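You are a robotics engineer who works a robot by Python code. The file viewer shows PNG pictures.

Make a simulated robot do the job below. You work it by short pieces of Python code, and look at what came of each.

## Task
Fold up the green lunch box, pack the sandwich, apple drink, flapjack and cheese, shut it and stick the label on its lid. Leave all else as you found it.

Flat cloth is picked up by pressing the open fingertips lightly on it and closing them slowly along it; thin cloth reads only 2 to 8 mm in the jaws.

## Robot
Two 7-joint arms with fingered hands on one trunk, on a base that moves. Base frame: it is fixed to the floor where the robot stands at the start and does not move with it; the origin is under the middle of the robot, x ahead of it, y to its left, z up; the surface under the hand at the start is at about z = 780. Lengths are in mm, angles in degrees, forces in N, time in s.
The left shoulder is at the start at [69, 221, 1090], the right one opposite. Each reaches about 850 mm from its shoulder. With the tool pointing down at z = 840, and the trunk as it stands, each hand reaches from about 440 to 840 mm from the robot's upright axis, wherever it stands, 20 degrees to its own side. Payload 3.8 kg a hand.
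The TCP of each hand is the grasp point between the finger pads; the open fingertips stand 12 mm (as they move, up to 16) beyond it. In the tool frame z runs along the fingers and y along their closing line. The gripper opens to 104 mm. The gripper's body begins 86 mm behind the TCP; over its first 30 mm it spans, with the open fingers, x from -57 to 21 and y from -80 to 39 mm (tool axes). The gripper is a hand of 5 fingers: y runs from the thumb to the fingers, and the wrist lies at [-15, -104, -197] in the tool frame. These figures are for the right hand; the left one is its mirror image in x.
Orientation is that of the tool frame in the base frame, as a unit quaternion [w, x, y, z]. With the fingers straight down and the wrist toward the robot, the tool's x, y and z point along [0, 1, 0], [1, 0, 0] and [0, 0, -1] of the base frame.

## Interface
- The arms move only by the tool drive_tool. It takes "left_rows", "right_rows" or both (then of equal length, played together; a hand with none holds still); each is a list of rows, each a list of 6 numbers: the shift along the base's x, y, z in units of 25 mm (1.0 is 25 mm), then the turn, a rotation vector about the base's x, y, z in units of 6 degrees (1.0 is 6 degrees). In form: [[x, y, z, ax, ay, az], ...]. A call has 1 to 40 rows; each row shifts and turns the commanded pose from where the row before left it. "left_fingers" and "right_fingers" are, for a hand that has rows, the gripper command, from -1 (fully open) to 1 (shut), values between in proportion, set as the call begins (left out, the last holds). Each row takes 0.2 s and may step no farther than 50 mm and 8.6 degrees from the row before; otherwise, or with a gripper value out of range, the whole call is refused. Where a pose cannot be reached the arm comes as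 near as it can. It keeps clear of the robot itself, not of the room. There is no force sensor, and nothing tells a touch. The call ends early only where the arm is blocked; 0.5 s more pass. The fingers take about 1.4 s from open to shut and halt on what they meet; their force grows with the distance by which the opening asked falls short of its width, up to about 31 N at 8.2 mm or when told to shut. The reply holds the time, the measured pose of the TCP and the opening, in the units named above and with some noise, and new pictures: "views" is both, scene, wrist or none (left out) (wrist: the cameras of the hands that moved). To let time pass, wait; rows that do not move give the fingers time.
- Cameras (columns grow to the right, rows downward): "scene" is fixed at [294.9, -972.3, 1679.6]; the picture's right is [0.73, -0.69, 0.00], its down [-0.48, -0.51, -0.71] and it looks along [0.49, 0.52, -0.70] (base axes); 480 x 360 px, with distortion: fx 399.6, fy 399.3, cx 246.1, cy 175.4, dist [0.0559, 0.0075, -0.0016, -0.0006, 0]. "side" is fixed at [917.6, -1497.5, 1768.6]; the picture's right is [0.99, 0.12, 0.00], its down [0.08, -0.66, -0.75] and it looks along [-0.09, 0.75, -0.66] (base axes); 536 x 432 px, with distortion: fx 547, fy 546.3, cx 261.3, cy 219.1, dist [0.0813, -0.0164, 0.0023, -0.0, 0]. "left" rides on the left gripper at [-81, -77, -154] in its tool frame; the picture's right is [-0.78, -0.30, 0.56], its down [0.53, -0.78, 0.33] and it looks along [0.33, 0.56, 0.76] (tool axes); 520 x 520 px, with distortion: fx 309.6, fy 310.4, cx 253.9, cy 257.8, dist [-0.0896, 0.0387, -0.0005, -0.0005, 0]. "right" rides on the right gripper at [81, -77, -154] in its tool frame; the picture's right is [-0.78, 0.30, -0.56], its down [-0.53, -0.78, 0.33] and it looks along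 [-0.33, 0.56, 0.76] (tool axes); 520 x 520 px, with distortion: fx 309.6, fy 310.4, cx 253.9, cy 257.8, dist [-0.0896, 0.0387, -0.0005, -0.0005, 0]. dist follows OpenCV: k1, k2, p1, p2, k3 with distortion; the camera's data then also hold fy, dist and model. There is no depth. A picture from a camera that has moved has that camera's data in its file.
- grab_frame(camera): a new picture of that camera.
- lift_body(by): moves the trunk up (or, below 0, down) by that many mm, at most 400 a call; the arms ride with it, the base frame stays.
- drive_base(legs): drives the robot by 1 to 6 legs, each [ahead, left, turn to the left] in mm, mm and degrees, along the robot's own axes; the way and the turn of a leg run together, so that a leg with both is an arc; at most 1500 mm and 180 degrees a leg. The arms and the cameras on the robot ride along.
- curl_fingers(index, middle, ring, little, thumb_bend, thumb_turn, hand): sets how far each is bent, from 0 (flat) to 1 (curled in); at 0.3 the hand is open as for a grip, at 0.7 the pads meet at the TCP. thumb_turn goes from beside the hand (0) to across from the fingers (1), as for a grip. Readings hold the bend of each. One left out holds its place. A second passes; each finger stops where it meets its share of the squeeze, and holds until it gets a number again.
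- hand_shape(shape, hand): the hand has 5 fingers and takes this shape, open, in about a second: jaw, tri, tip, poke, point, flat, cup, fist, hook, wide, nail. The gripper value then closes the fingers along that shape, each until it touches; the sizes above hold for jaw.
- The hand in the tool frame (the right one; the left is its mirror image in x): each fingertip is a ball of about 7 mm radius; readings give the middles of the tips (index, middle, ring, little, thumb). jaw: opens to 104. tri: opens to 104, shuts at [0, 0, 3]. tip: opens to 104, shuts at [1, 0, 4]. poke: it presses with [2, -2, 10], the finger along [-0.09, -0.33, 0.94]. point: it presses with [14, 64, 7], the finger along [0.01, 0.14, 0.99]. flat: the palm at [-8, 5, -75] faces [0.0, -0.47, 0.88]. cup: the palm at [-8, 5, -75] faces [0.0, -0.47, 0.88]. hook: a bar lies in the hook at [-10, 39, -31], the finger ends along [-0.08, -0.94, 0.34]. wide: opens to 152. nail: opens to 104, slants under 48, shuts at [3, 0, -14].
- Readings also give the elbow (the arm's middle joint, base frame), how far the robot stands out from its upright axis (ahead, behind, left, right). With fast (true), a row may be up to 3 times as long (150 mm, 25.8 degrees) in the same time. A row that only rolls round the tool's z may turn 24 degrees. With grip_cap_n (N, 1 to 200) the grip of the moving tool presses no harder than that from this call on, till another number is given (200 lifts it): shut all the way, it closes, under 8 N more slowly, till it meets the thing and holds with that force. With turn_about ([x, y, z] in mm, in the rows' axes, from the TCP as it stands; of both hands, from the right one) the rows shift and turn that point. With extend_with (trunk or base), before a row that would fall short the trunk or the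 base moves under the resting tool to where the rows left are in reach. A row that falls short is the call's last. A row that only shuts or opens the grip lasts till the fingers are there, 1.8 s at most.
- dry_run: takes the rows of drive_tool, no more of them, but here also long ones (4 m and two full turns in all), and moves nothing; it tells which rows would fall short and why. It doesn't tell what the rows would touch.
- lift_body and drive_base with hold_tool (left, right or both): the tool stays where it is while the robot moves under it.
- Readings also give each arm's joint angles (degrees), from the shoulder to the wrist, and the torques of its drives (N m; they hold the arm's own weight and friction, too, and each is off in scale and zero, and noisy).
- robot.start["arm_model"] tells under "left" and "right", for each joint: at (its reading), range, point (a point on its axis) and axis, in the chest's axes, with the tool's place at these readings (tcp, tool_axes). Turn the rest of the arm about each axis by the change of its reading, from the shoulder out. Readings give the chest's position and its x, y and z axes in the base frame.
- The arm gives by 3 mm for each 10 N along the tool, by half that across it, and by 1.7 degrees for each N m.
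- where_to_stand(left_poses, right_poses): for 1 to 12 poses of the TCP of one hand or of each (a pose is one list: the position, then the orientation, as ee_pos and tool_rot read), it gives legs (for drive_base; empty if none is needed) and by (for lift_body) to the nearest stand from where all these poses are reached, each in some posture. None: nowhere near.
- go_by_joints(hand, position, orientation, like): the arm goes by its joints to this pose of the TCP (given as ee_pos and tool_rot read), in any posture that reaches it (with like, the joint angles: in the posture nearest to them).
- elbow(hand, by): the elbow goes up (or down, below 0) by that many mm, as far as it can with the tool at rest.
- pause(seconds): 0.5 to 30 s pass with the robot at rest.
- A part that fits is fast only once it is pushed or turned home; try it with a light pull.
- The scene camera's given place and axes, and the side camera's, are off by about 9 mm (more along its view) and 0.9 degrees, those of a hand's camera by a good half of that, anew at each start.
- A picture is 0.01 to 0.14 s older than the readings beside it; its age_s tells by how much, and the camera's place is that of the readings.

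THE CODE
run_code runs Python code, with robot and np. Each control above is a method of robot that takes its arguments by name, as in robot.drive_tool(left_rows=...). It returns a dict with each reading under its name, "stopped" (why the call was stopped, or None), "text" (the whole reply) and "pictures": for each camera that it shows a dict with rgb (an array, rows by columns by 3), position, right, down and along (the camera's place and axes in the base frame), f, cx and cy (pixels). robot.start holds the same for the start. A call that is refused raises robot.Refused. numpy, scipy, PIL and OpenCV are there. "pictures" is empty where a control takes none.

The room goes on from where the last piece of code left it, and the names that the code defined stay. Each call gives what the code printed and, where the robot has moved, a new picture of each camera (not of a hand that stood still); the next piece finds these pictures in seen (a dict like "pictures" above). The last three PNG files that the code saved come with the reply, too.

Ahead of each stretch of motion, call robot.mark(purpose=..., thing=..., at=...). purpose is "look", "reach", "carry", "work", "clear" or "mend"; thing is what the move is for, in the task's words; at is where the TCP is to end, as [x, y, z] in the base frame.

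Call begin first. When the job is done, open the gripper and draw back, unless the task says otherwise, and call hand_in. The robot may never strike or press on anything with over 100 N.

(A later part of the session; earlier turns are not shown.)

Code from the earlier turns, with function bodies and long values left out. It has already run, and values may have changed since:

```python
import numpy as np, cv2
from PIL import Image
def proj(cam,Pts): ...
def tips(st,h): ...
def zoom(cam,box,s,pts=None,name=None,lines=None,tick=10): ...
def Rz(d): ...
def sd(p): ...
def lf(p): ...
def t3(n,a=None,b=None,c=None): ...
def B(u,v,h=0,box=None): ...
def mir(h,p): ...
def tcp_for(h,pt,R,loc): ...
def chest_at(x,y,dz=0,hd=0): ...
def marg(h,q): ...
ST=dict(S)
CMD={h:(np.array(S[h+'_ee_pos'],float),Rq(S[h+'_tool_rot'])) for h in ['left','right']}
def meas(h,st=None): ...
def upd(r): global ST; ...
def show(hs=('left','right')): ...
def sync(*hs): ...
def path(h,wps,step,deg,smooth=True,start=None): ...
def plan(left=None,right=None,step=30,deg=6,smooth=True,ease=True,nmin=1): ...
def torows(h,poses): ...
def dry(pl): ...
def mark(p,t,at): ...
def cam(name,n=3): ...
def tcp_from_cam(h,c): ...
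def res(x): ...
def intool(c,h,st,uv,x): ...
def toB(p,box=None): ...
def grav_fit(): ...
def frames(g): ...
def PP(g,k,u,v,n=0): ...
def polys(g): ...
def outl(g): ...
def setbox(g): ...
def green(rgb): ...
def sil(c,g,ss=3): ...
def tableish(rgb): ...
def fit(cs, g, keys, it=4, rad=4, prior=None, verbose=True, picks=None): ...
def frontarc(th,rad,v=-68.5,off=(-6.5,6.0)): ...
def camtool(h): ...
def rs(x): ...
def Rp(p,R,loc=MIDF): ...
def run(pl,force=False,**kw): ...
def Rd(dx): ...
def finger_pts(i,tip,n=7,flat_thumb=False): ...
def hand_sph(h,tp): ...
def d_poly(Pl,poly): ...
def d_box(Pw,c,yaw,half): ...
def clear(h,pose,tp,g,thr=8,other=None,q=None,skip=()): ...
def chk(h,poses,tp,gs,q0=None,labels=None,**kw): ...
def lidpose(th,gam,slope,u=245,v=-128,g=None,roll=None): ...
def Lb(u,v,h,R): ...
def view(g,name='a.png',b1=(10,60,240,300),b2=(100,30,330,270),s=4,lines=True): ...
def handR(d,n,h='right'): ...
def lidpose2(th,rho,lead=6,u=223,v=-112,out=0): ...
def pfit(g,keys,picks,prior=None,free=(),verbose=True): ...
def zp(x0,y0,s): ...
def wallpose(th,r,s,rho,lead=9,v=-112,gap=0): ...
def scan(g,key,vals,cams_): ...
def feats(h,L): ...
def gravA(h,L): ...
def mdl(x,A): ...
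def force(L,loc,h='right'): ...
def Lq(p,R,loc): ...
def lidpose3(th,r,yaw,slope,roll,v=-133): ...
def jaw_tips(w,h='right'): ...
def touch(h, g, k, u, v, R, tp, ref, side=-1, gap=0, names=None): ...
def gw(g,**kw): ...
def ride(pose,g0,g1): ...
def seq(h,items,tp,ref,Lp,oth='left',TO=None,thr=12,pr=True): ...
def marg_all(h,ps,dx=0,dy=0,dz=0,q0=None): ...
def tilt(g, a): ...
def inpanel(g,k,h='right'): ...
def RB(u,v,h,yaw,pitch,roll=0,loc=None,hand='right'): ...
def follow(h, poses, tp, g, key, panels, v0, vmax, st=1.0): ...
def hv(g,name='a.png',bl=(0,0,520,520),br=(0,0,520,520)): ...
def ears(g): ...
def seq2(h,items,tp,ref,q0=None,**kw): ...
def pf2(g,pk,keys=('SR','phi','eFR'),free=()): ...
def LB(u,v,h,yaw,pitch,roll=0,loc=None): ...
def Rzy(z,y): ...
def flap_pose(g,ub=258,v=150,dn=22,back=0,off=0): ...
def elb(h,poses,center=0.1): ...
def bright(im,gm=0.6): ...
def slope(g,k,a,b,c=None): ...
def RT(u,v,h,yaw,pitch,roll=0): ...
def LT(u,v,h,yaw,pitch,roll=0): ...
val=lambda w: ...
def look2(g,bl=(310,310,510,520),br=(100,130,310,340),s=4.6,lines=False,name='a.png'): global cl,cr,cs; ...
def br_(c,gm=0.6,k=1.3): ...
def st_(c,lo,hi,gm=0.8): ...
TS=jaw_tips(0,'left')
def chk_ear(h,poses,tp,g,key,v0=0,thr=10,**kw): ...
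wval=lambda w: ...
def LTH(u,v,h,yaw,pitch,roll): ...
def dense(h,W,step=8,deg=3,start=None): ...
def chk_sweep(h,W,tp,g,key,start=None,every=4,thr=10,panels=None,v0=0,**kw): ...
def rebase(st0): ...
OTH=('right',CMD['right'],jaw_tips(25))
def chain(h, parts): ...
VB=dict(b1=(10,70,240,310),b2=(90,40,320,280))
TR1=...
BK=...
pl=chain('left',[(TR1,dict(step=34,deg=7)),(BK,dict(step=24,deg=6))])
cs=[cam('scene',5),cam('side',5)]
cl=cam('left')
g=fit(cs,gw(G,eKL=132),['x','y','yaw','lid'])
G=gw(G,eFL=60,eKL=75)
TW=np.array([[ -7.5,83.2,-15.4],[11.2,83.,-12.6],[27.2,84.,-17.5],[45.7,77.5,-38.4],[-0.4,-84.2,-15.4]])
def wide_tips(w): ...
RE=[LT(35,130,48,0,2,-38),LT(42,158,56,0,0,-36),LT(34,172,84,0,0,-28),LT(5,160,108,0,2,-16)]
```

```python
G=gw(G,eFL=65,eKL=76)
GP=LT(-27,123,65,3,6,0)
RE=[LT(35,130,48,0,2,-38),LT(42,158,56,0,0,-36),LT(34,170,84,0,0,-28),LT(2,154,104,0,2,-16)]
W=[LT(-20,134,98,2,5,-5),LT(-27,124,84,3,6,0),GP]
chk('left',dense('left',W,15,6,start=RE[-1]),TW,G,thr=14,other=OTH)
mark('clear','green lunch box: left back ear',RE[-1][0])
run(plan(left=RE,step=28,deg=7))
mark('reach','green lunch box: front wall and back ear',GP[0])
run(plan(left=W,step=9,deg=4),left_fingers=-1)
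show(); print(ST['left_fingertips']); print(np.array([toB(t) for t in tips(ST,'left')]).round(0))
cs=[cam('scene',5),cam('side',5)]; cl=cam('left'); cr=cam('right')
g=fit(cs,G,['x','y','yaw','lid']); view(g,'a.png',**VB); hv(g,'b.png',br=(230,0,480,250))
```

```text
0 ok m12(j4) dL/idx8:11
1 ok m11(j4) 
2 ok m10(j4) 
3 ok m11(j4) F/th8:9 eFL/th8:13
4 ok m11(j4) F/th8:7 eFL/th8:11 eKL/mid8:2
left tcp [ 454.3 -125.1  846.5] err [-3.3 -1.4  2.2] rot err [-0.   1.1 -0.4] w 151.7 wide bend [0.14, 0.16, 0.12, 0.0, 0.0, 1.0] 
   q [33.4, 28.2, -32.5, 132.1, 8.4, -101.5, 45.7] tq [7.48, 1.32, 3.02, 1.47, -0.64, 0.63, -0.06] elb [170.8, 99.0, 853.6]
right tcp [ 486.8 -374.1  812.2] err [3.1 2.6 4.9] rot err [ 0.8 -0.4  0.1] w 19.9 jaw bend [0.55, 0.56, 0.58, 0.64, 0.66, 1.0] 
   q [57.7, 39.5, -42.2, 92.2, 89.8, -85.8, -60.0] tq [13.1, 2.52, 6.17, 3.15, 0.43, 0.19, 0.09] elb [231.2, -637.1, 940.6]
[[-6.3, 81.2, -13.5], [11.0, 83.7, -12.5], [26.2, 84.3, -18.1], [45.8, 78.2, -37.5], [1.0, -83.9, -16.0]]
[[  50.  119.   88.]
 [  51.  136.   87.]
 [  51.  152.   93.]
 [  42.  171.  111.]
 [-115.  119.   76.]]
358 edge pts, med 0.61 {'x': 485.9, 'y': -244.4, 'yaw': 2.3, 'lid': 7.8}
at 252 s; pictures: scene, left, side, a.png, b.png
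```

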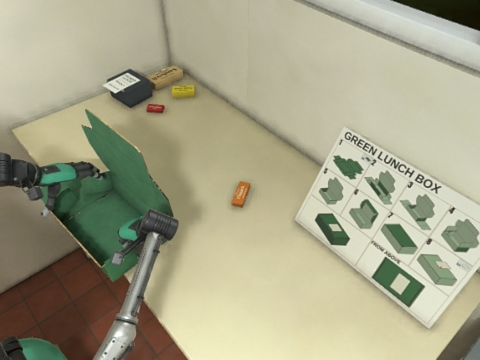

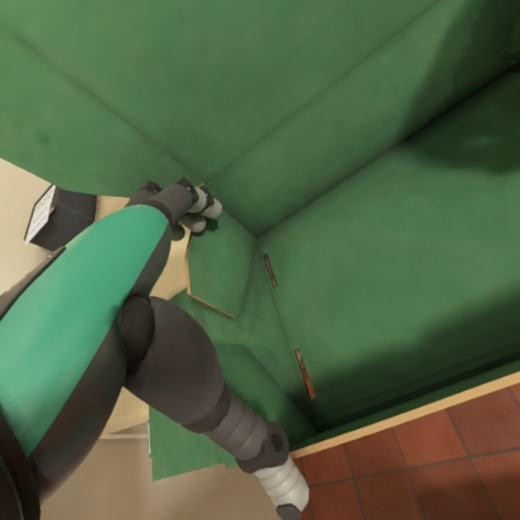

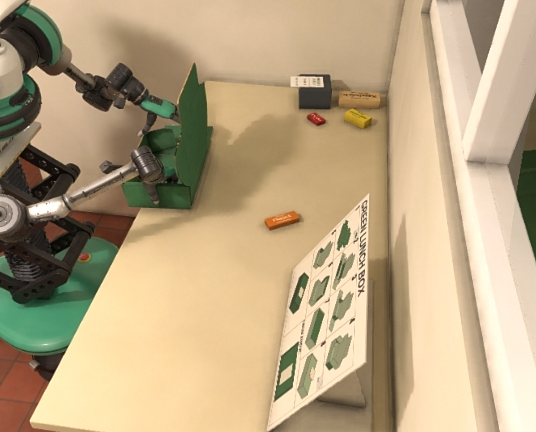

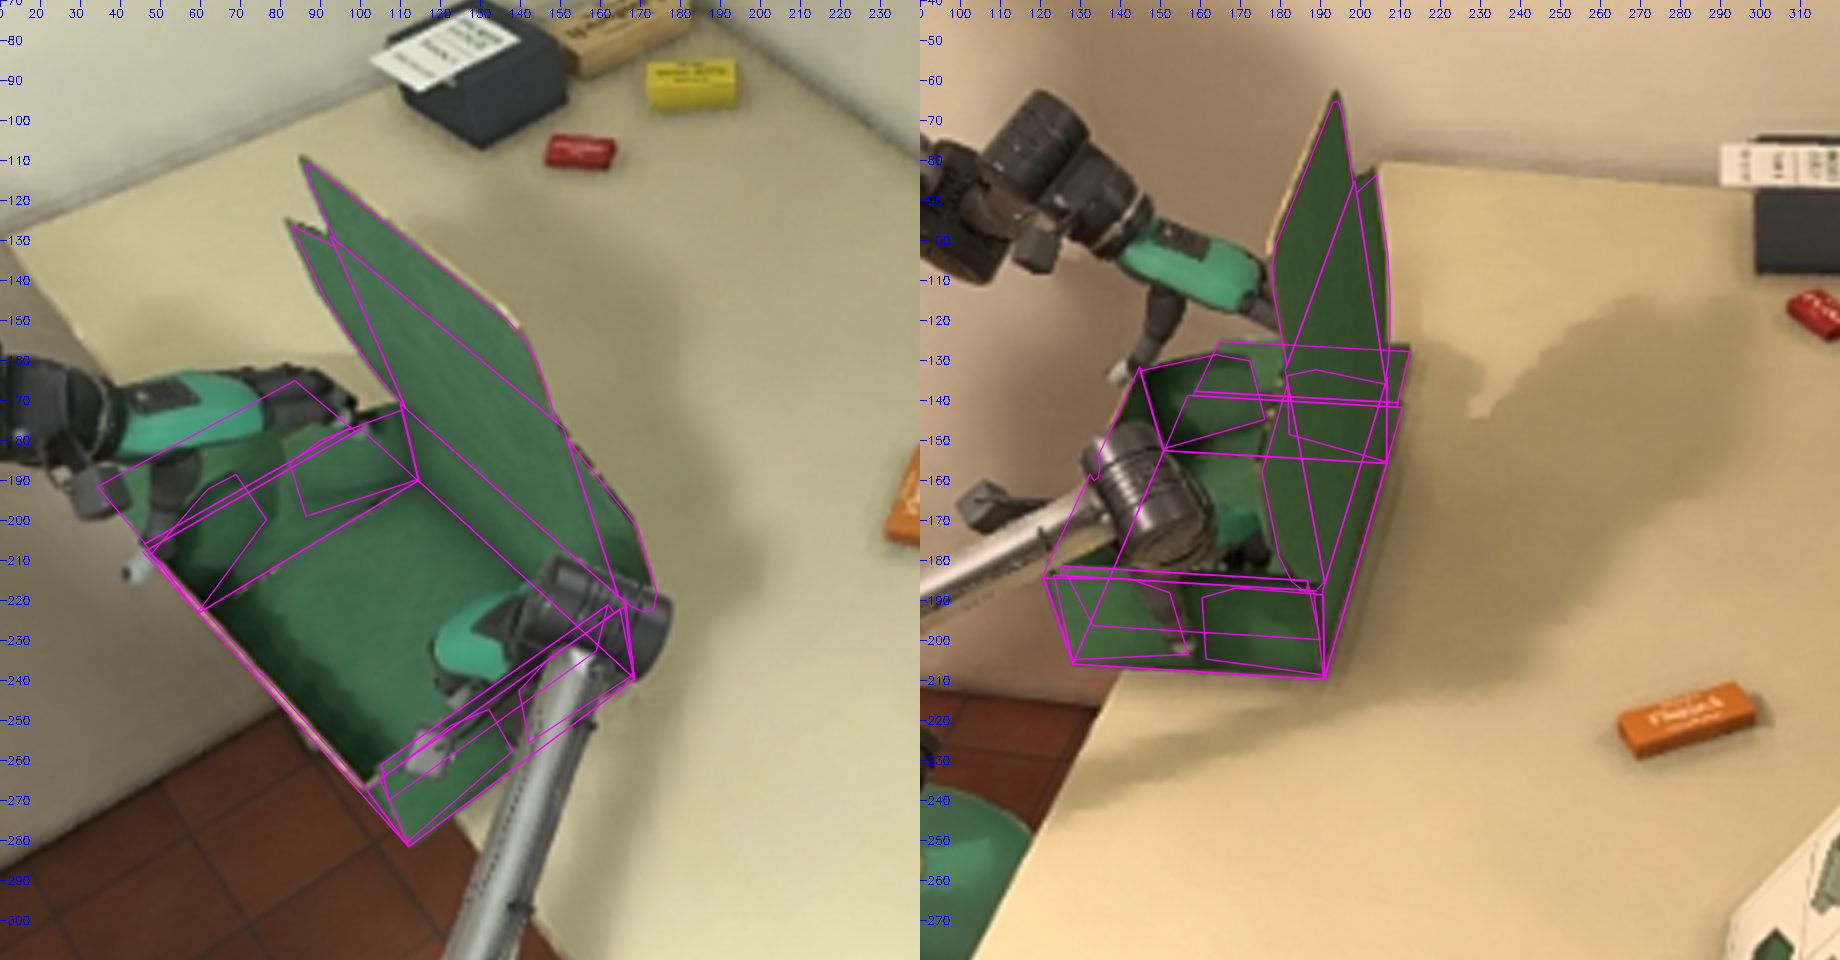

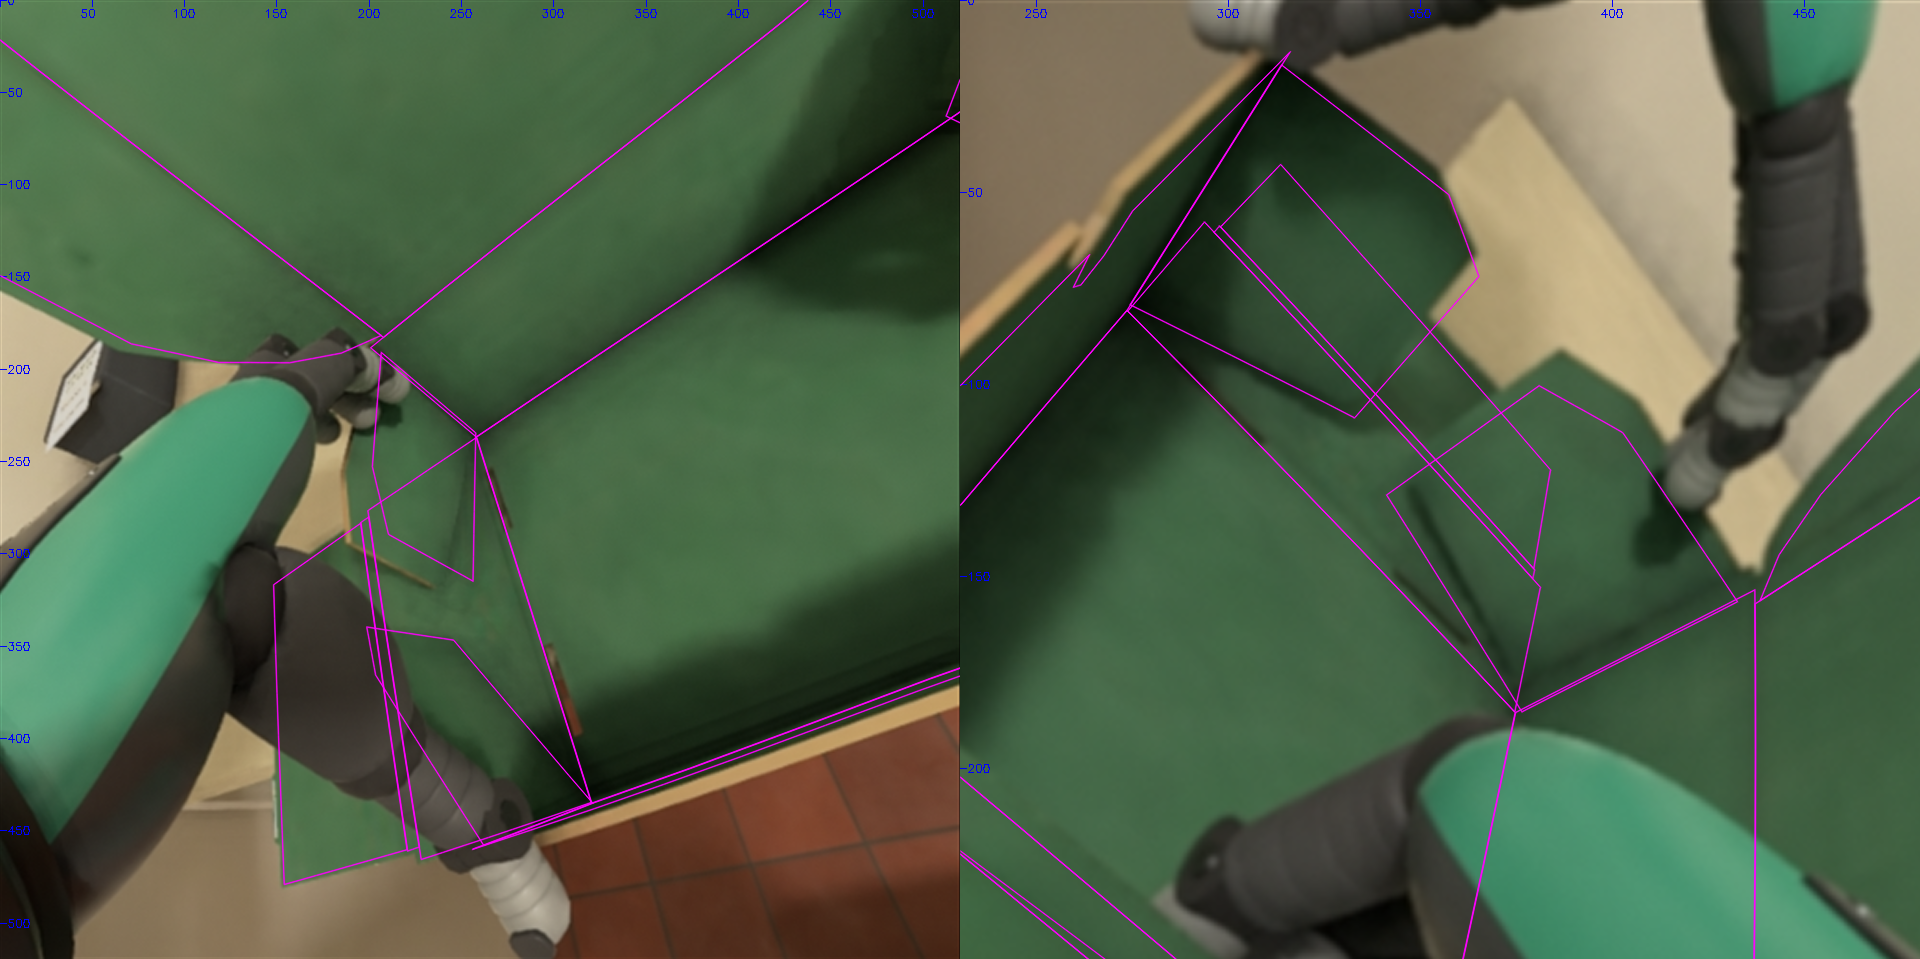

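```python
g=fit(cs,gw(G,eKL=66),['x','y','z','yaw','lid','ry'],prior={'z':3,'ry':5})
a=zoom(st_(cl,5,160,0.7),(140,160,290,330),5.6,tick=10,pts=tips(ST,'left'),lines=outl(g)); b=zoom(st_(cr,5,160,0.7),(360,70,480,190),7.93,tick=10,pts=tips(ST,'left'))
n=min(len(a),len(b)); Image.fromarray(np.hstack([a[:n],b[:n]])).save('a.png')
print(inpanel(g,'eKL','left').tolist(), inpanel(g,'F','left')[4])
try: print(force(ST,[0,-60,-30],'left')[0].round(1))
except Exception as e: print(e)
```

```text
372 edge pts, med 0.51 {'x': 488.8, 'y': -248.0, 'z': 784.9, 'yaw': 2.2, 'lid': 6.8, 'ry': -1.4}
[[166.0, 163.0, 24.0], [165.0, 169.0, 7.0], [171.0, 176.0, -6.0], [189.0, 192.0, -20.0], [147.0, 313.0, 90.0]] [-163.  121.  -17.]
[ 4.2 -0.1 -9.8]
at 252 s; pictures: a.png
```

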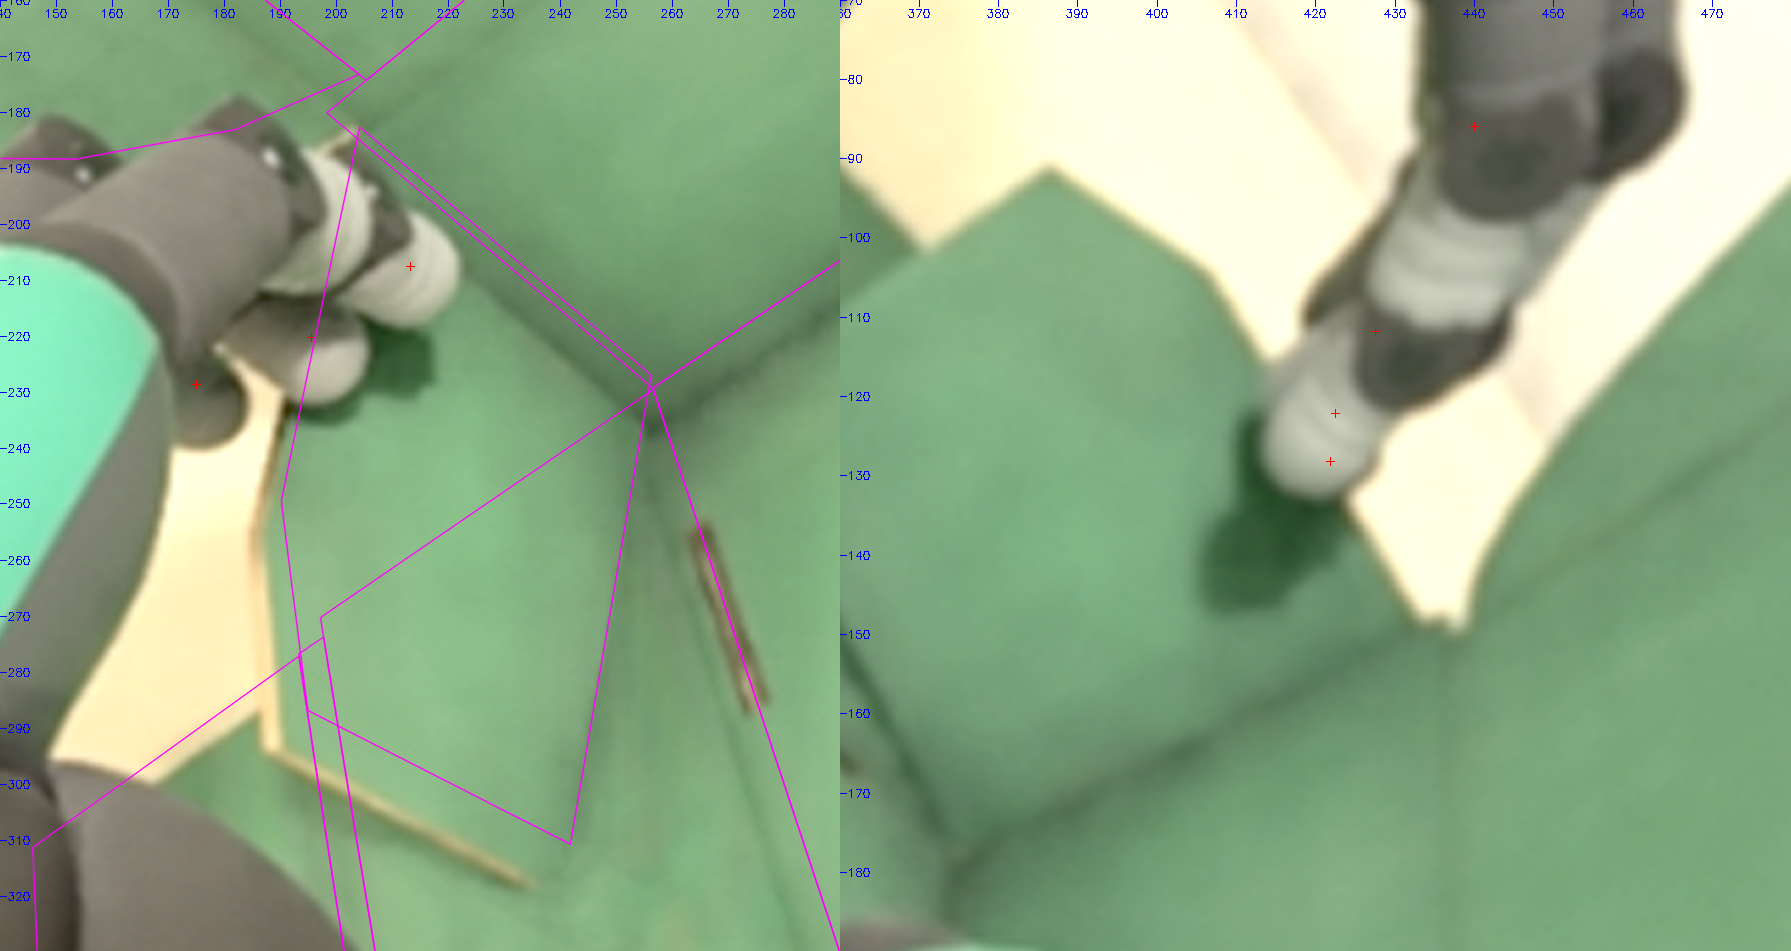

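```python
GP2=LT(-28,129,67.5,3,5,0)
mark('work','green lunch box: front and back wall upright',GP2[0])
run(plan(left=[GP2],step=5,ease=False))
r=upd(robot.drive_tool(left_rows=[[0]*6],left_fingers=wval(134)))
show(); print(ST['left_fingertips']); print(np.array([toB(t) for t in tips(ST,'left')]).round(0)); print(force(ST,[0,-60,-30],'left')[0].round(1))
cs=[cam('scene',5),cam('side',5)]; cl=cam('left'); cr=cam('right')
g=fit(cs,gw(G,eKL=64),['x','y','z','yaw','lid','ry'],prior={'z':3,'ry':5})
a=zoom(st_(cl,5,160,0.7),(120,140,360,520),2.5,tick=20); b=zoom(st_(cr,5,200,0.7),(110,0,480,260),3.654,tick=20)
n=min(len(a),len(b)); Image.fromarray(np.hstack([a[:n],b[:n]])).save('a.png')
```

```text
left tcp [ 455.3 -119.2  849.1] err [-1.1 -1.5  2.3] rot err [ 0.   0.4 -0.2] w 146.7 wide bend [0.2, 0.18, 0.2, 0.13, 0.0, 1.0] 
   q [33.1, 28.8, -31.3, 132.5, 9.5, -101.5, 45.3] tq [7.57, 2.5, 3.23, 1.37, -0.61, -0.05, -0.23] elb [165.7, 102.2, 854.8]
right tcp [ 485.5 -375.2  810.8] err [1.8 1.5 3.5] rot err [ 0.8 -0.1 -0.2] w 19.3 jaw bend [0.54, 0.56, 0.58, 0.65, 0.66, 1.0] 
   q [57.7, 39.5, -42.2, 92.0, 89.8, -85.8, -59.7] tq [14.61, 2.1, 6.86, 3.65, 0.63, 0.12, -0.09] elb [233.2, -636.8, 940.3]
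[[-5.9, 76.0, -9.8], [10.6, 78.8, -10.0], [27.1, 73.9, -9.1], [42.9, 70.3, -29.4], [-2.5, -84.6, -15.2]]
[[  46.  125.   86.]
 [  48.  142.   86.]
 [  42.  158.   85.]
 [  36.  174.  105.]
 [-115.  121.   78.]]
[ 1.4  2.4 -9.5]
345 edge pts, med 0.46 {'x': 487.3, 'y': -247.0, 'z': 782.4, 'yaw': 2.0, 'lid': 6.5, 'ry': 0.4}
at 253 s; pictures: scene, left, side, a.png
```

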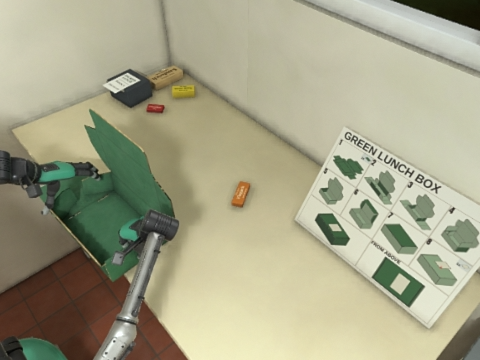

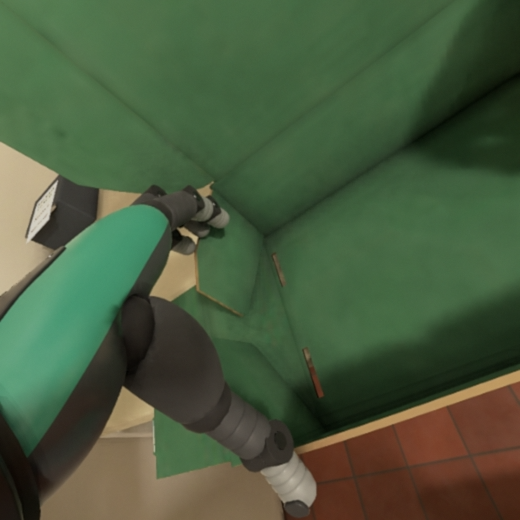

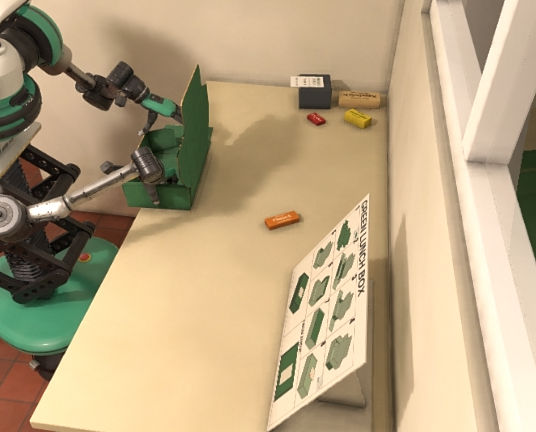

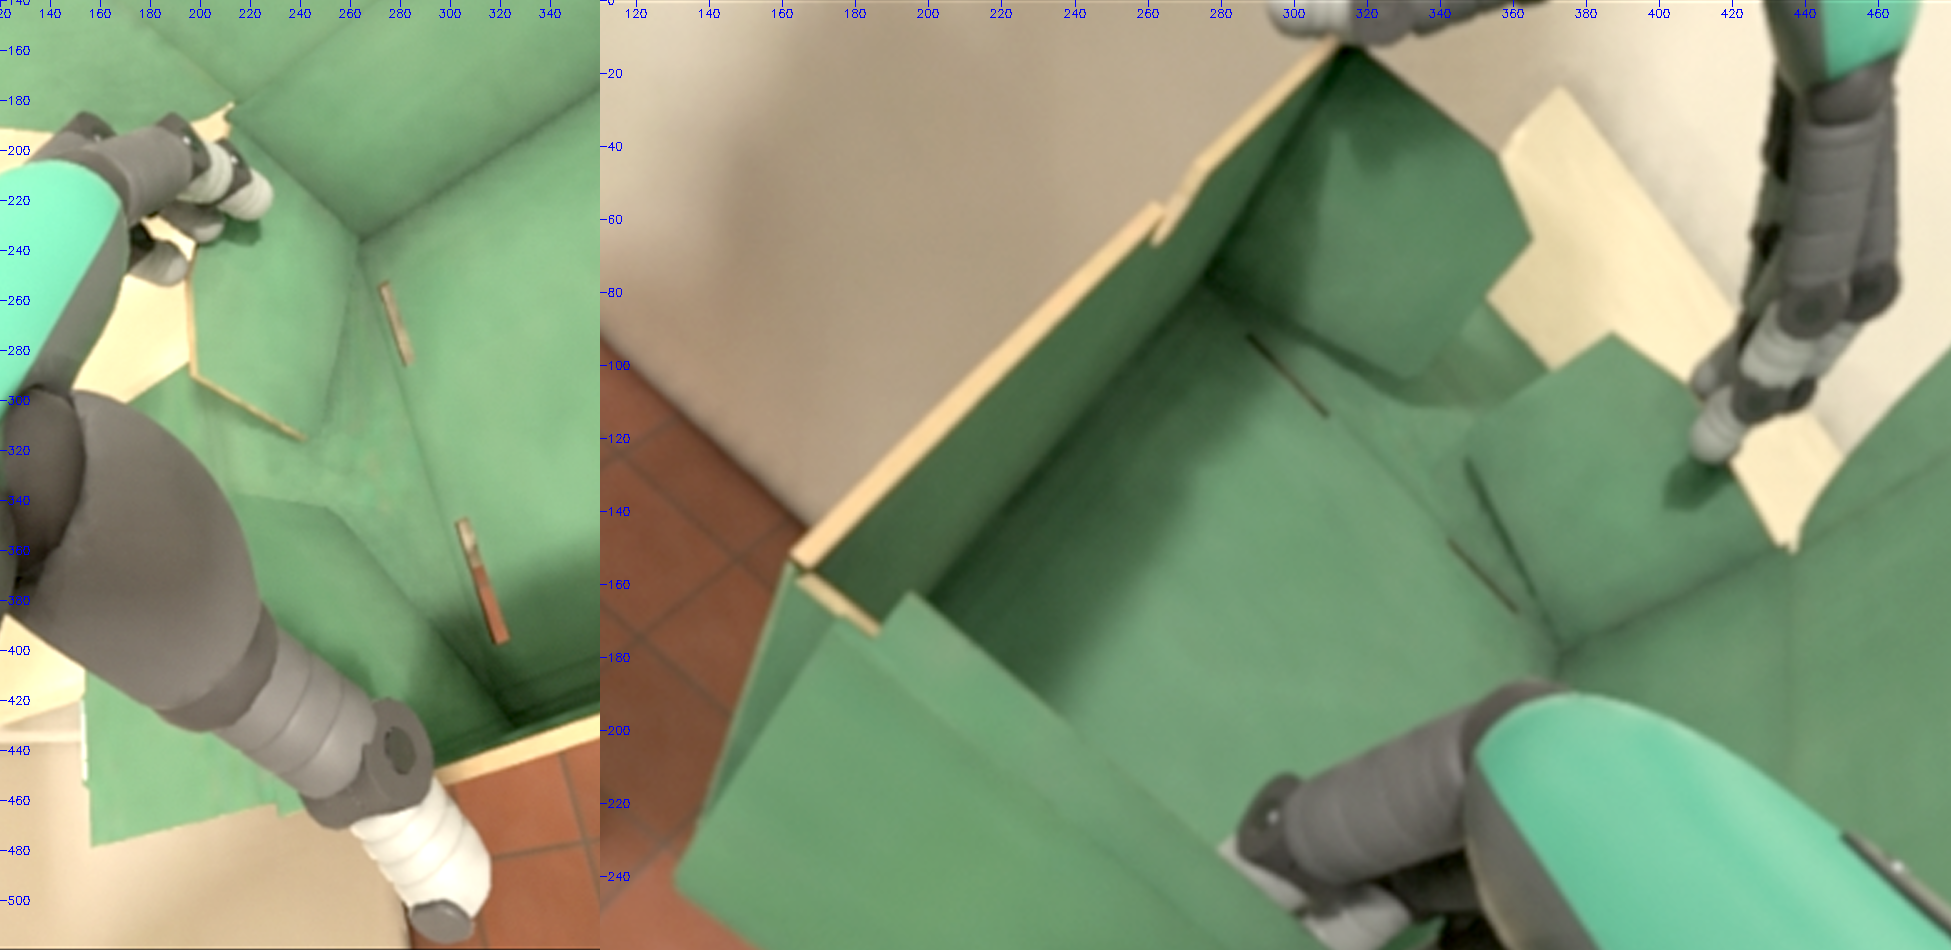

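```python
mark('work','green lunch box: right inner wall',CMD['right'][0])
r=upd(robot.drive_tool(right_rows=[[0,0,0.04,0,0,0]]*3,right_fingers=1,grip_cap_n=4)); CMD['right']=(CMD['right'][0]+[0,0,3],CMD['right'][1])
show(); print(ST['left_fingertips']); print(ST['right_fingertips']); print(force(ST,[0,-60,-30],'left')[0].round(1), force(ST,[0,0,3])[0].round(1))
def look3():
    global cs,cl,cr
    cs=[cam('scene',5),cam('side',5)]; cl=cam('left'); cr=cam('right')
    a=zoom(st_(cl,5,160,0.7),(120,140,360,520),2.5,tick=20); b=zoom(st_(cr,5,200,0.7),(110,0,480,260),3.654,tick=20)
    n=min(len(a),len(b)); Image.fromarray(np.hstack([a[:n],b[:n]])).save('a.png')
look3()
g=fit(cs,gw(G,eKL=64),['x','y','z','yaw','lid','ry'],prior={'z':3,'ry':5})
```

```text
left tcp [ 455.  -118.9  849.3] err [-1.4 -1.2  2.5] rot err [-0.1  0.5 -0.1] w 145.0 wide bend [0.21, 0.18, 0.21, 0.13, 0.0, 1.0] 
   q [33.2, 28.7, -31.2, 132.5, 9.6, -101.7, 45.3] tq [7.2, 2.54, 3.48, 1.87, -0.79, 0.16, -0.21] elb [165.6, 102.1, 852.3]
right tcp [ 485.6 -373.3  813.6] err [1.9 3.4 3.3] rot err [ 0.6 -0.1  0.2] w 21.7 jaw bend [0.55, 0.56, 0.58, 0.64, 0.62, 1.0] 
   q [58.2, 39.1, -42.3, 92.0, 89.8, -86.3, -59.4] tq [15.72, 4.54, 8.09, 2.93, 0.17, -0.07, -0.02] elb [234.8, -635.8, 937.5]
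[[-5.3, 74.3, -8.5], [10.6, 78.8, -10.0], [27.1, 73.9, -9.1], [42.9, 70.3, -29.4], [-1.6, -82.8, -14.6]]
[[5.5, 25.1, 6.2], [-10.9, 25.3, 4.1], [-27.8, 22.0, 1.3], [-43.4, 17.4, -12.1], [1.1, -11.8, 2.5]]
[ 2.3  2.3 -8.6] [ 0.2 -4.5  1.1]
350 edge pts, med 0.43 {'x': 487.8, 'y': -246.3, 'z': 783.6, 'yaw': 2.2, 'lid': 6.8, 'ry': 0.6}
at 254 s; pictures: scene, right, side, a.png
```

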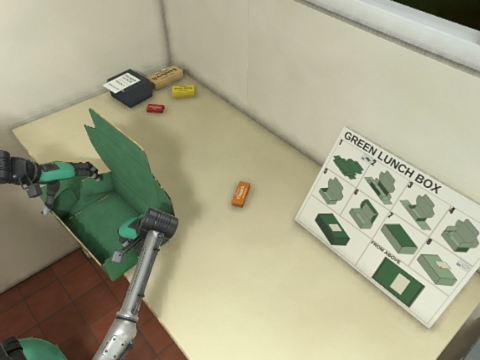

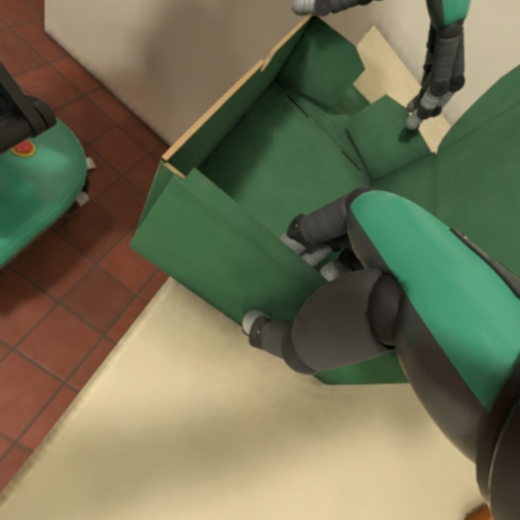

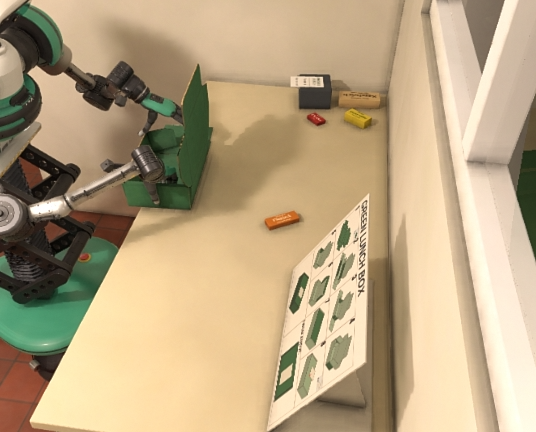

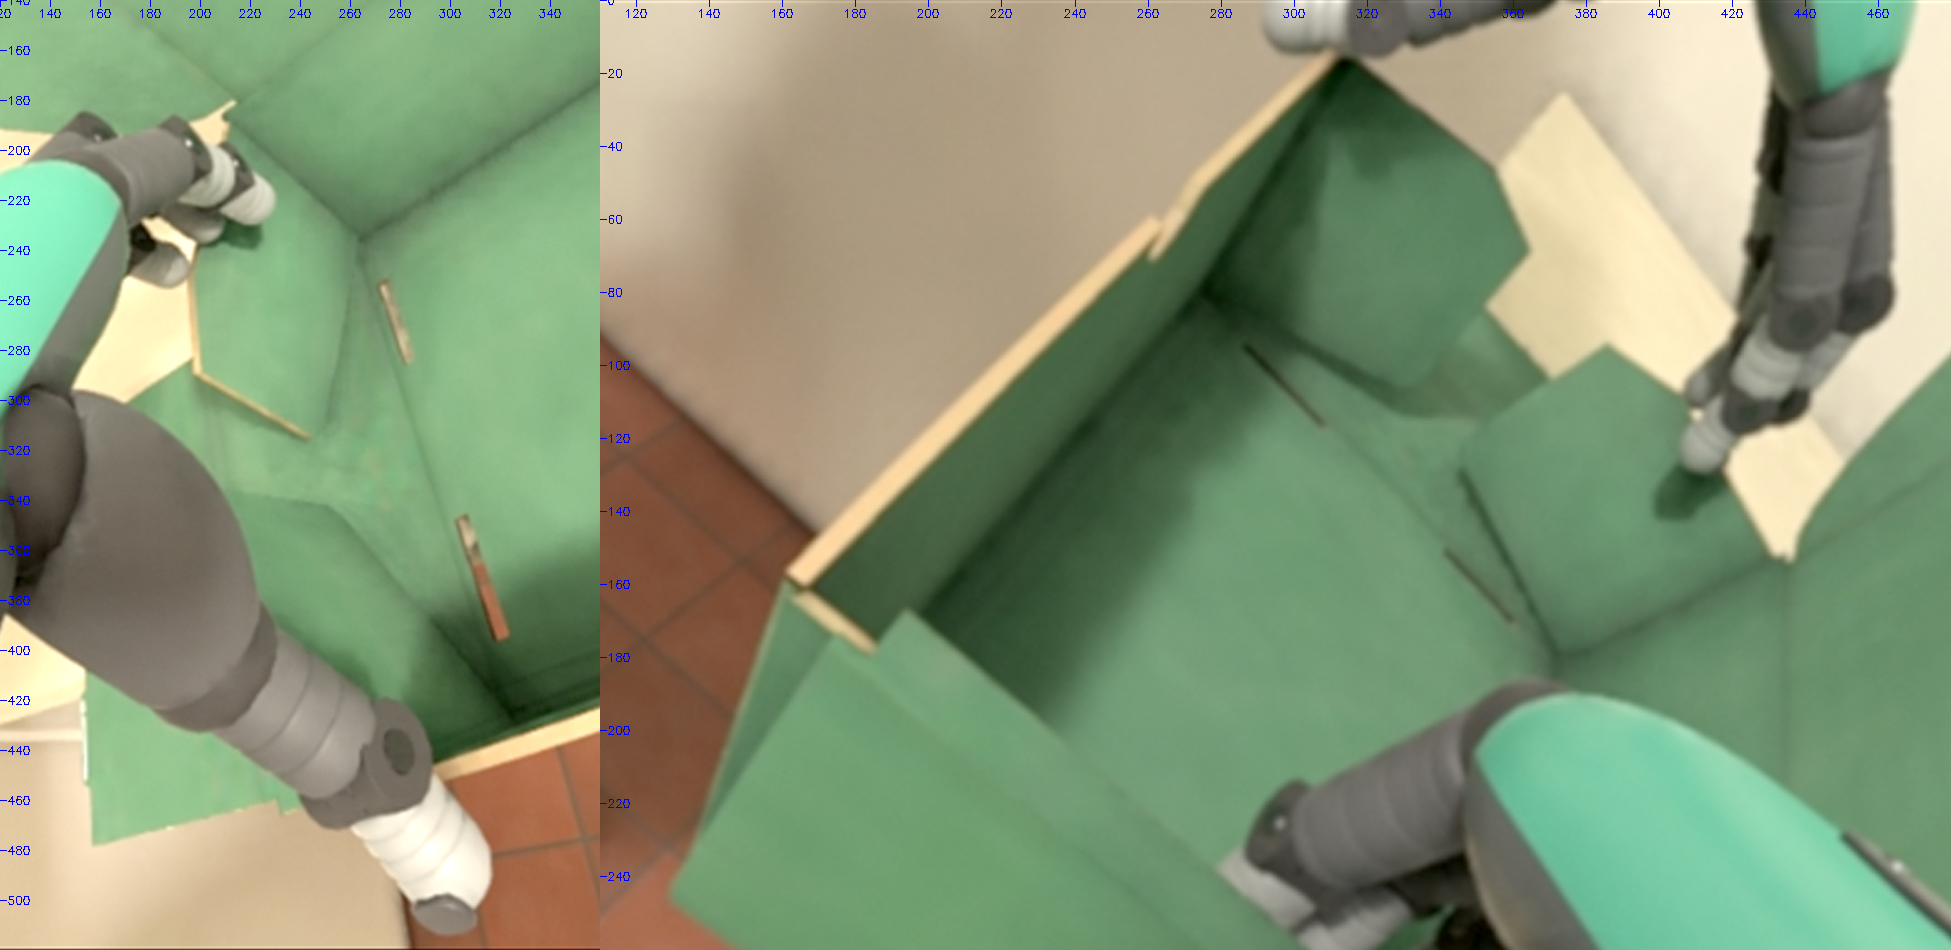

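```python
G=gw(g,z=780.8,ry=0,x=488.6,y=-245.6); setbox(G)
print(toB(CMD['right'][0]).round(1),toB(meas('right')[0]).round(1))
tg=RT(-8,-113,36,90,0)
mark('work','green lunch box: right inner wall',tg[0])
run(plan(right=[tg],step=10,deg=3,ease=False),right_fingers=val(40),grip_cap_n=200)
show(); print(ST['left_fingertips']); print(ST['right_fingertips']); print(force(ST,[0,-60,-30],'left')[0].round(1), force(ST,[0,0,3])[0].round(1))
look3(); print('tips',np.array([toB(t) for t in tips(ST,'right')]).round(0))
g=fit(cs,gw(G,eKL=64),['x','y','z','yaw','lid','ry'],prior={'z':3,'ry':5})
```

```text
[  -9.8 -130.8   31. ] [  -7.8 -127.5   34.3]
left tcp [ 456.2 -117.   848.6] err [-0.2  0.7  1.8] rot err [ 0.1 -0.  -0.4] w 143.6 wide bend [0.22, 0.19, 0.21, 0.14, 0.0, 1.0] 
   q [32.8, 29.1, -31.1, 132.6, 9.4, -101.0, 45.2] tq [7.33, 1.93, 2.48, 3.09, -0.22, 0.45, 0.01] elb [164.0, 104.9, 854.2]
right tcp [ 487.1 -355.8  819. ] err [2.2 3.  3.7] rot err [0.6 0.1 0.4] w 34.9 jaw bend [0.51, 0.52, 0.54, 0.59, 0.59, 1.0] 
   q [58.2, 38.3, -42.6, 94.3, 87.4, -83.9, -52.9] tq [15.34, 0.93, 7.12, 4.13, 0.84, 0.73, 0.1] elb [235.6, -634.0, 937.9]
[[-6.0, 73.8, -8.1], [12.1, 78.6, -9.3], [26.6, 72.0, -7.9], [42.7, 69.6, -27.8], [1.5, -80.9, -12.7]]
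[[5.7, 30.8, 5.0], [-11.1, 31.2, 3.6], [-27.9, 28.4, 1.0], [-43.2, 23.9, -12.3], [0.3, -23.2, 3.0]]
[ 0.5 -1.4 -7.1] [-0.3  1.6  0.2]
tips [[ -12.  -79.   35.]
 [   5.  -79.   36.]
 [  22.  -81.   39.]
 [  37.  -86.   52.]
 [  -6. -133.   36.]]
321 edge pts, med 0.27 {'x': 490.3, 'y': -240.2, 'z': 780.5, 'yaw': 2.0, 'lid': 8.8, 'ry': -0.4}
at 256 s; pictures: scene, right, side, a.png
```

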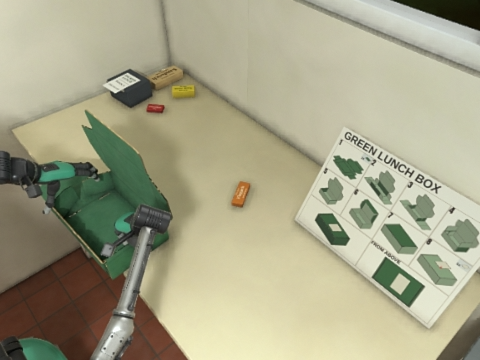

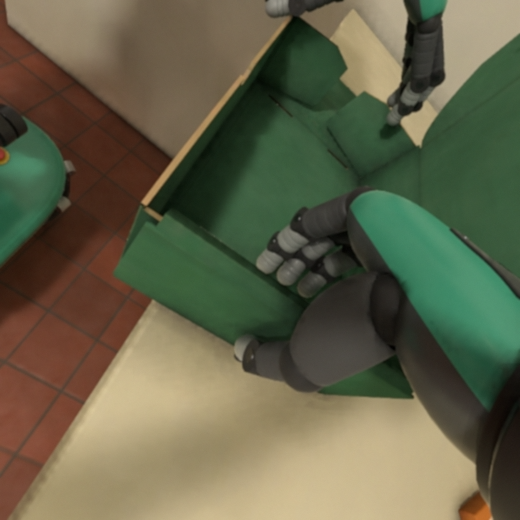

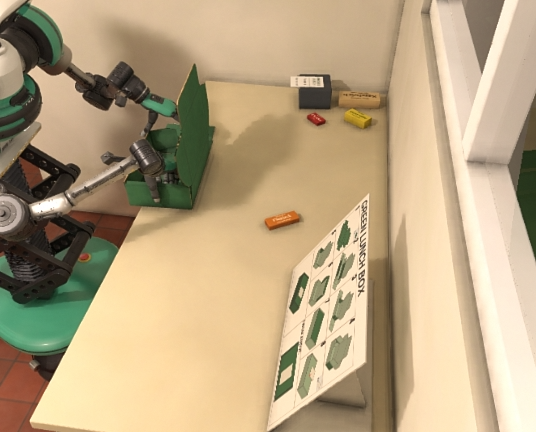

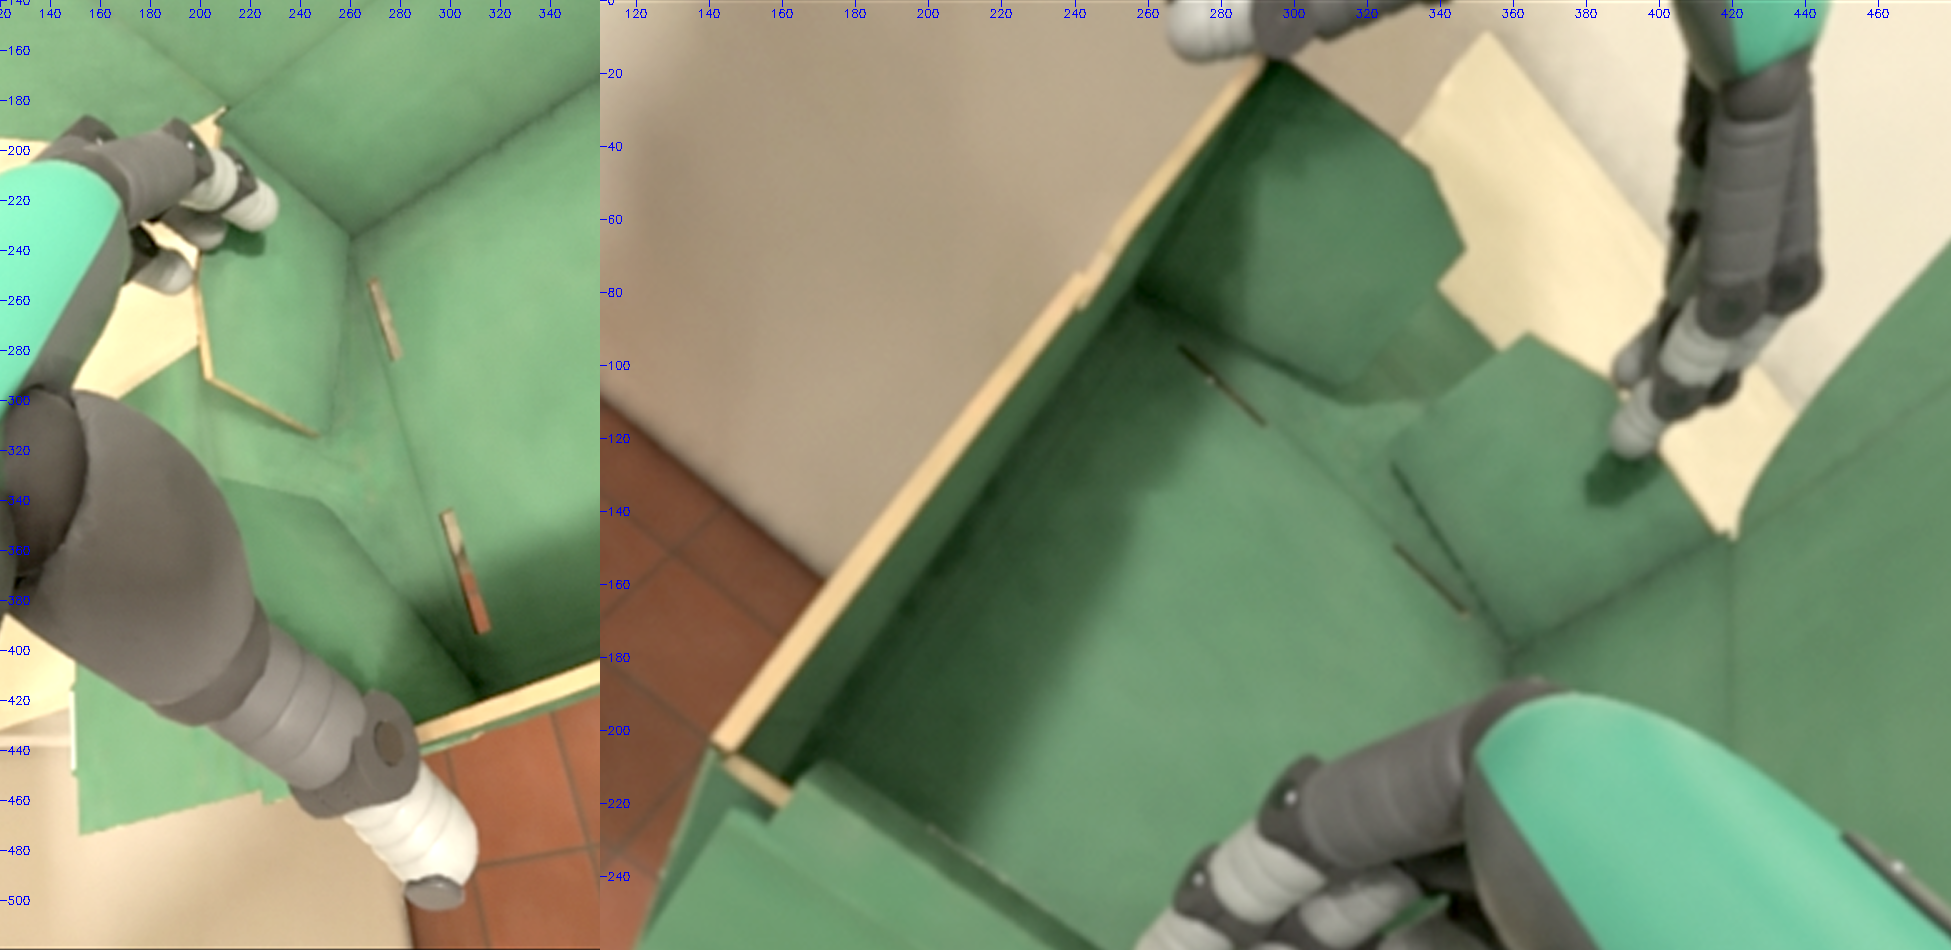

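```python
G=gw(g,z=780.8,ry=0,F=86.5,K=88,lid=6.5); setbox(G)
print(toB(meas('right')[0]).round(1))
tg=RT(-9,-128.5,32,90,0)
pL=(CMD['left'][0]+Rz(G['yaw'])@np.array([2.,0,0]),CMD['left'][1])
mark('work','green lunch box: right inner wall',tg[0])
pl=plan(right=[tg],left=[pL],step=8,deg=3,ease=False)
pl={h:pl[h]+[pl[h][-1]]*4 for h in pl}
run(pl,right_fingers=1)
show(); print(ST['left_fingertips']); print(ST['right_fingertips']); print(force(ST,[0,-60,-30],'left')[0].round(1), force(ST,[0,0,3])[0].round(1))
look3(); print('tips',np.array([toB(t) for t in tips(ST,'right')]).round(0))
g=fit(cs,gw(G,eKL=64,IR=110,tR=70),['x','y','z','yaw','lid','ry'],prior={'z':3,'ry':5})
```

```text
[  -7.1 -115.4   39.7]
left tcp [ 459.9 -118.5  846.6] err [ 1.5 -0.8 -0.2] rot err [ 0.1 -0.2 -0.3] w 139.2 wide bend [0.24, 0.22, 0.22, 0.16, 0.0, 1.0] 
   q [32.8, 29.1, -31.4, 132.2, 9.0, -100.5, 45.3] tq [8.86, 1.24, 3.31, 4.12, -0.18, 0.65, 0.01] elb [164.0, 104.9, 854.2]
right tcp [ 488.1 -365.8  815.3] err [2.4 3.2 4. ] rot err [0.6 0.  0.1] w 24.1 jaw bend [0.61, 0.61, 0.61, 0.59, 0.8, 1.0] 
   q [57.4, 39.4, -41.9, 94.0, 87.9, -83.7, -54.0] tq [14.68, 1.03, 7.48, 3.89, 0.9, 0.64, 0.03] elb [231.1, -637.5, 938.3]
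[[-6.9, 71.2, -5.3], [11.0, 73.7, -5.4], [27.6, 71.9, -6.7], [42.4, 67.2, -26.4], [-0.1, -75.9, -8.2]]
[[5.6, 19.8, 2.1], [-11.5, 19.3, 2.0], [-27.2, 20.2, -0.2], [-43.2, 23.9, -12.3], [1.0, 2.1, -2.5]]
[-0.3 -1.3 -2.8] [-0.   1.3 -0.1]
tips [[ -12. -106.   34.]
 [   5. -106.   34.]
 [  21. -105.   36.]
 [  37. -102.   49.]
 [  -7. -123.   39.]]
332 edge pts, med 0.38 {'x': 495.4, 'y': -223.3, 'z': 783.3, 'yaw': -0.4, 'lid': 9.4, 'ry': -1.5}
at 257 s; pictures: scene, right, left, side, a.png
```

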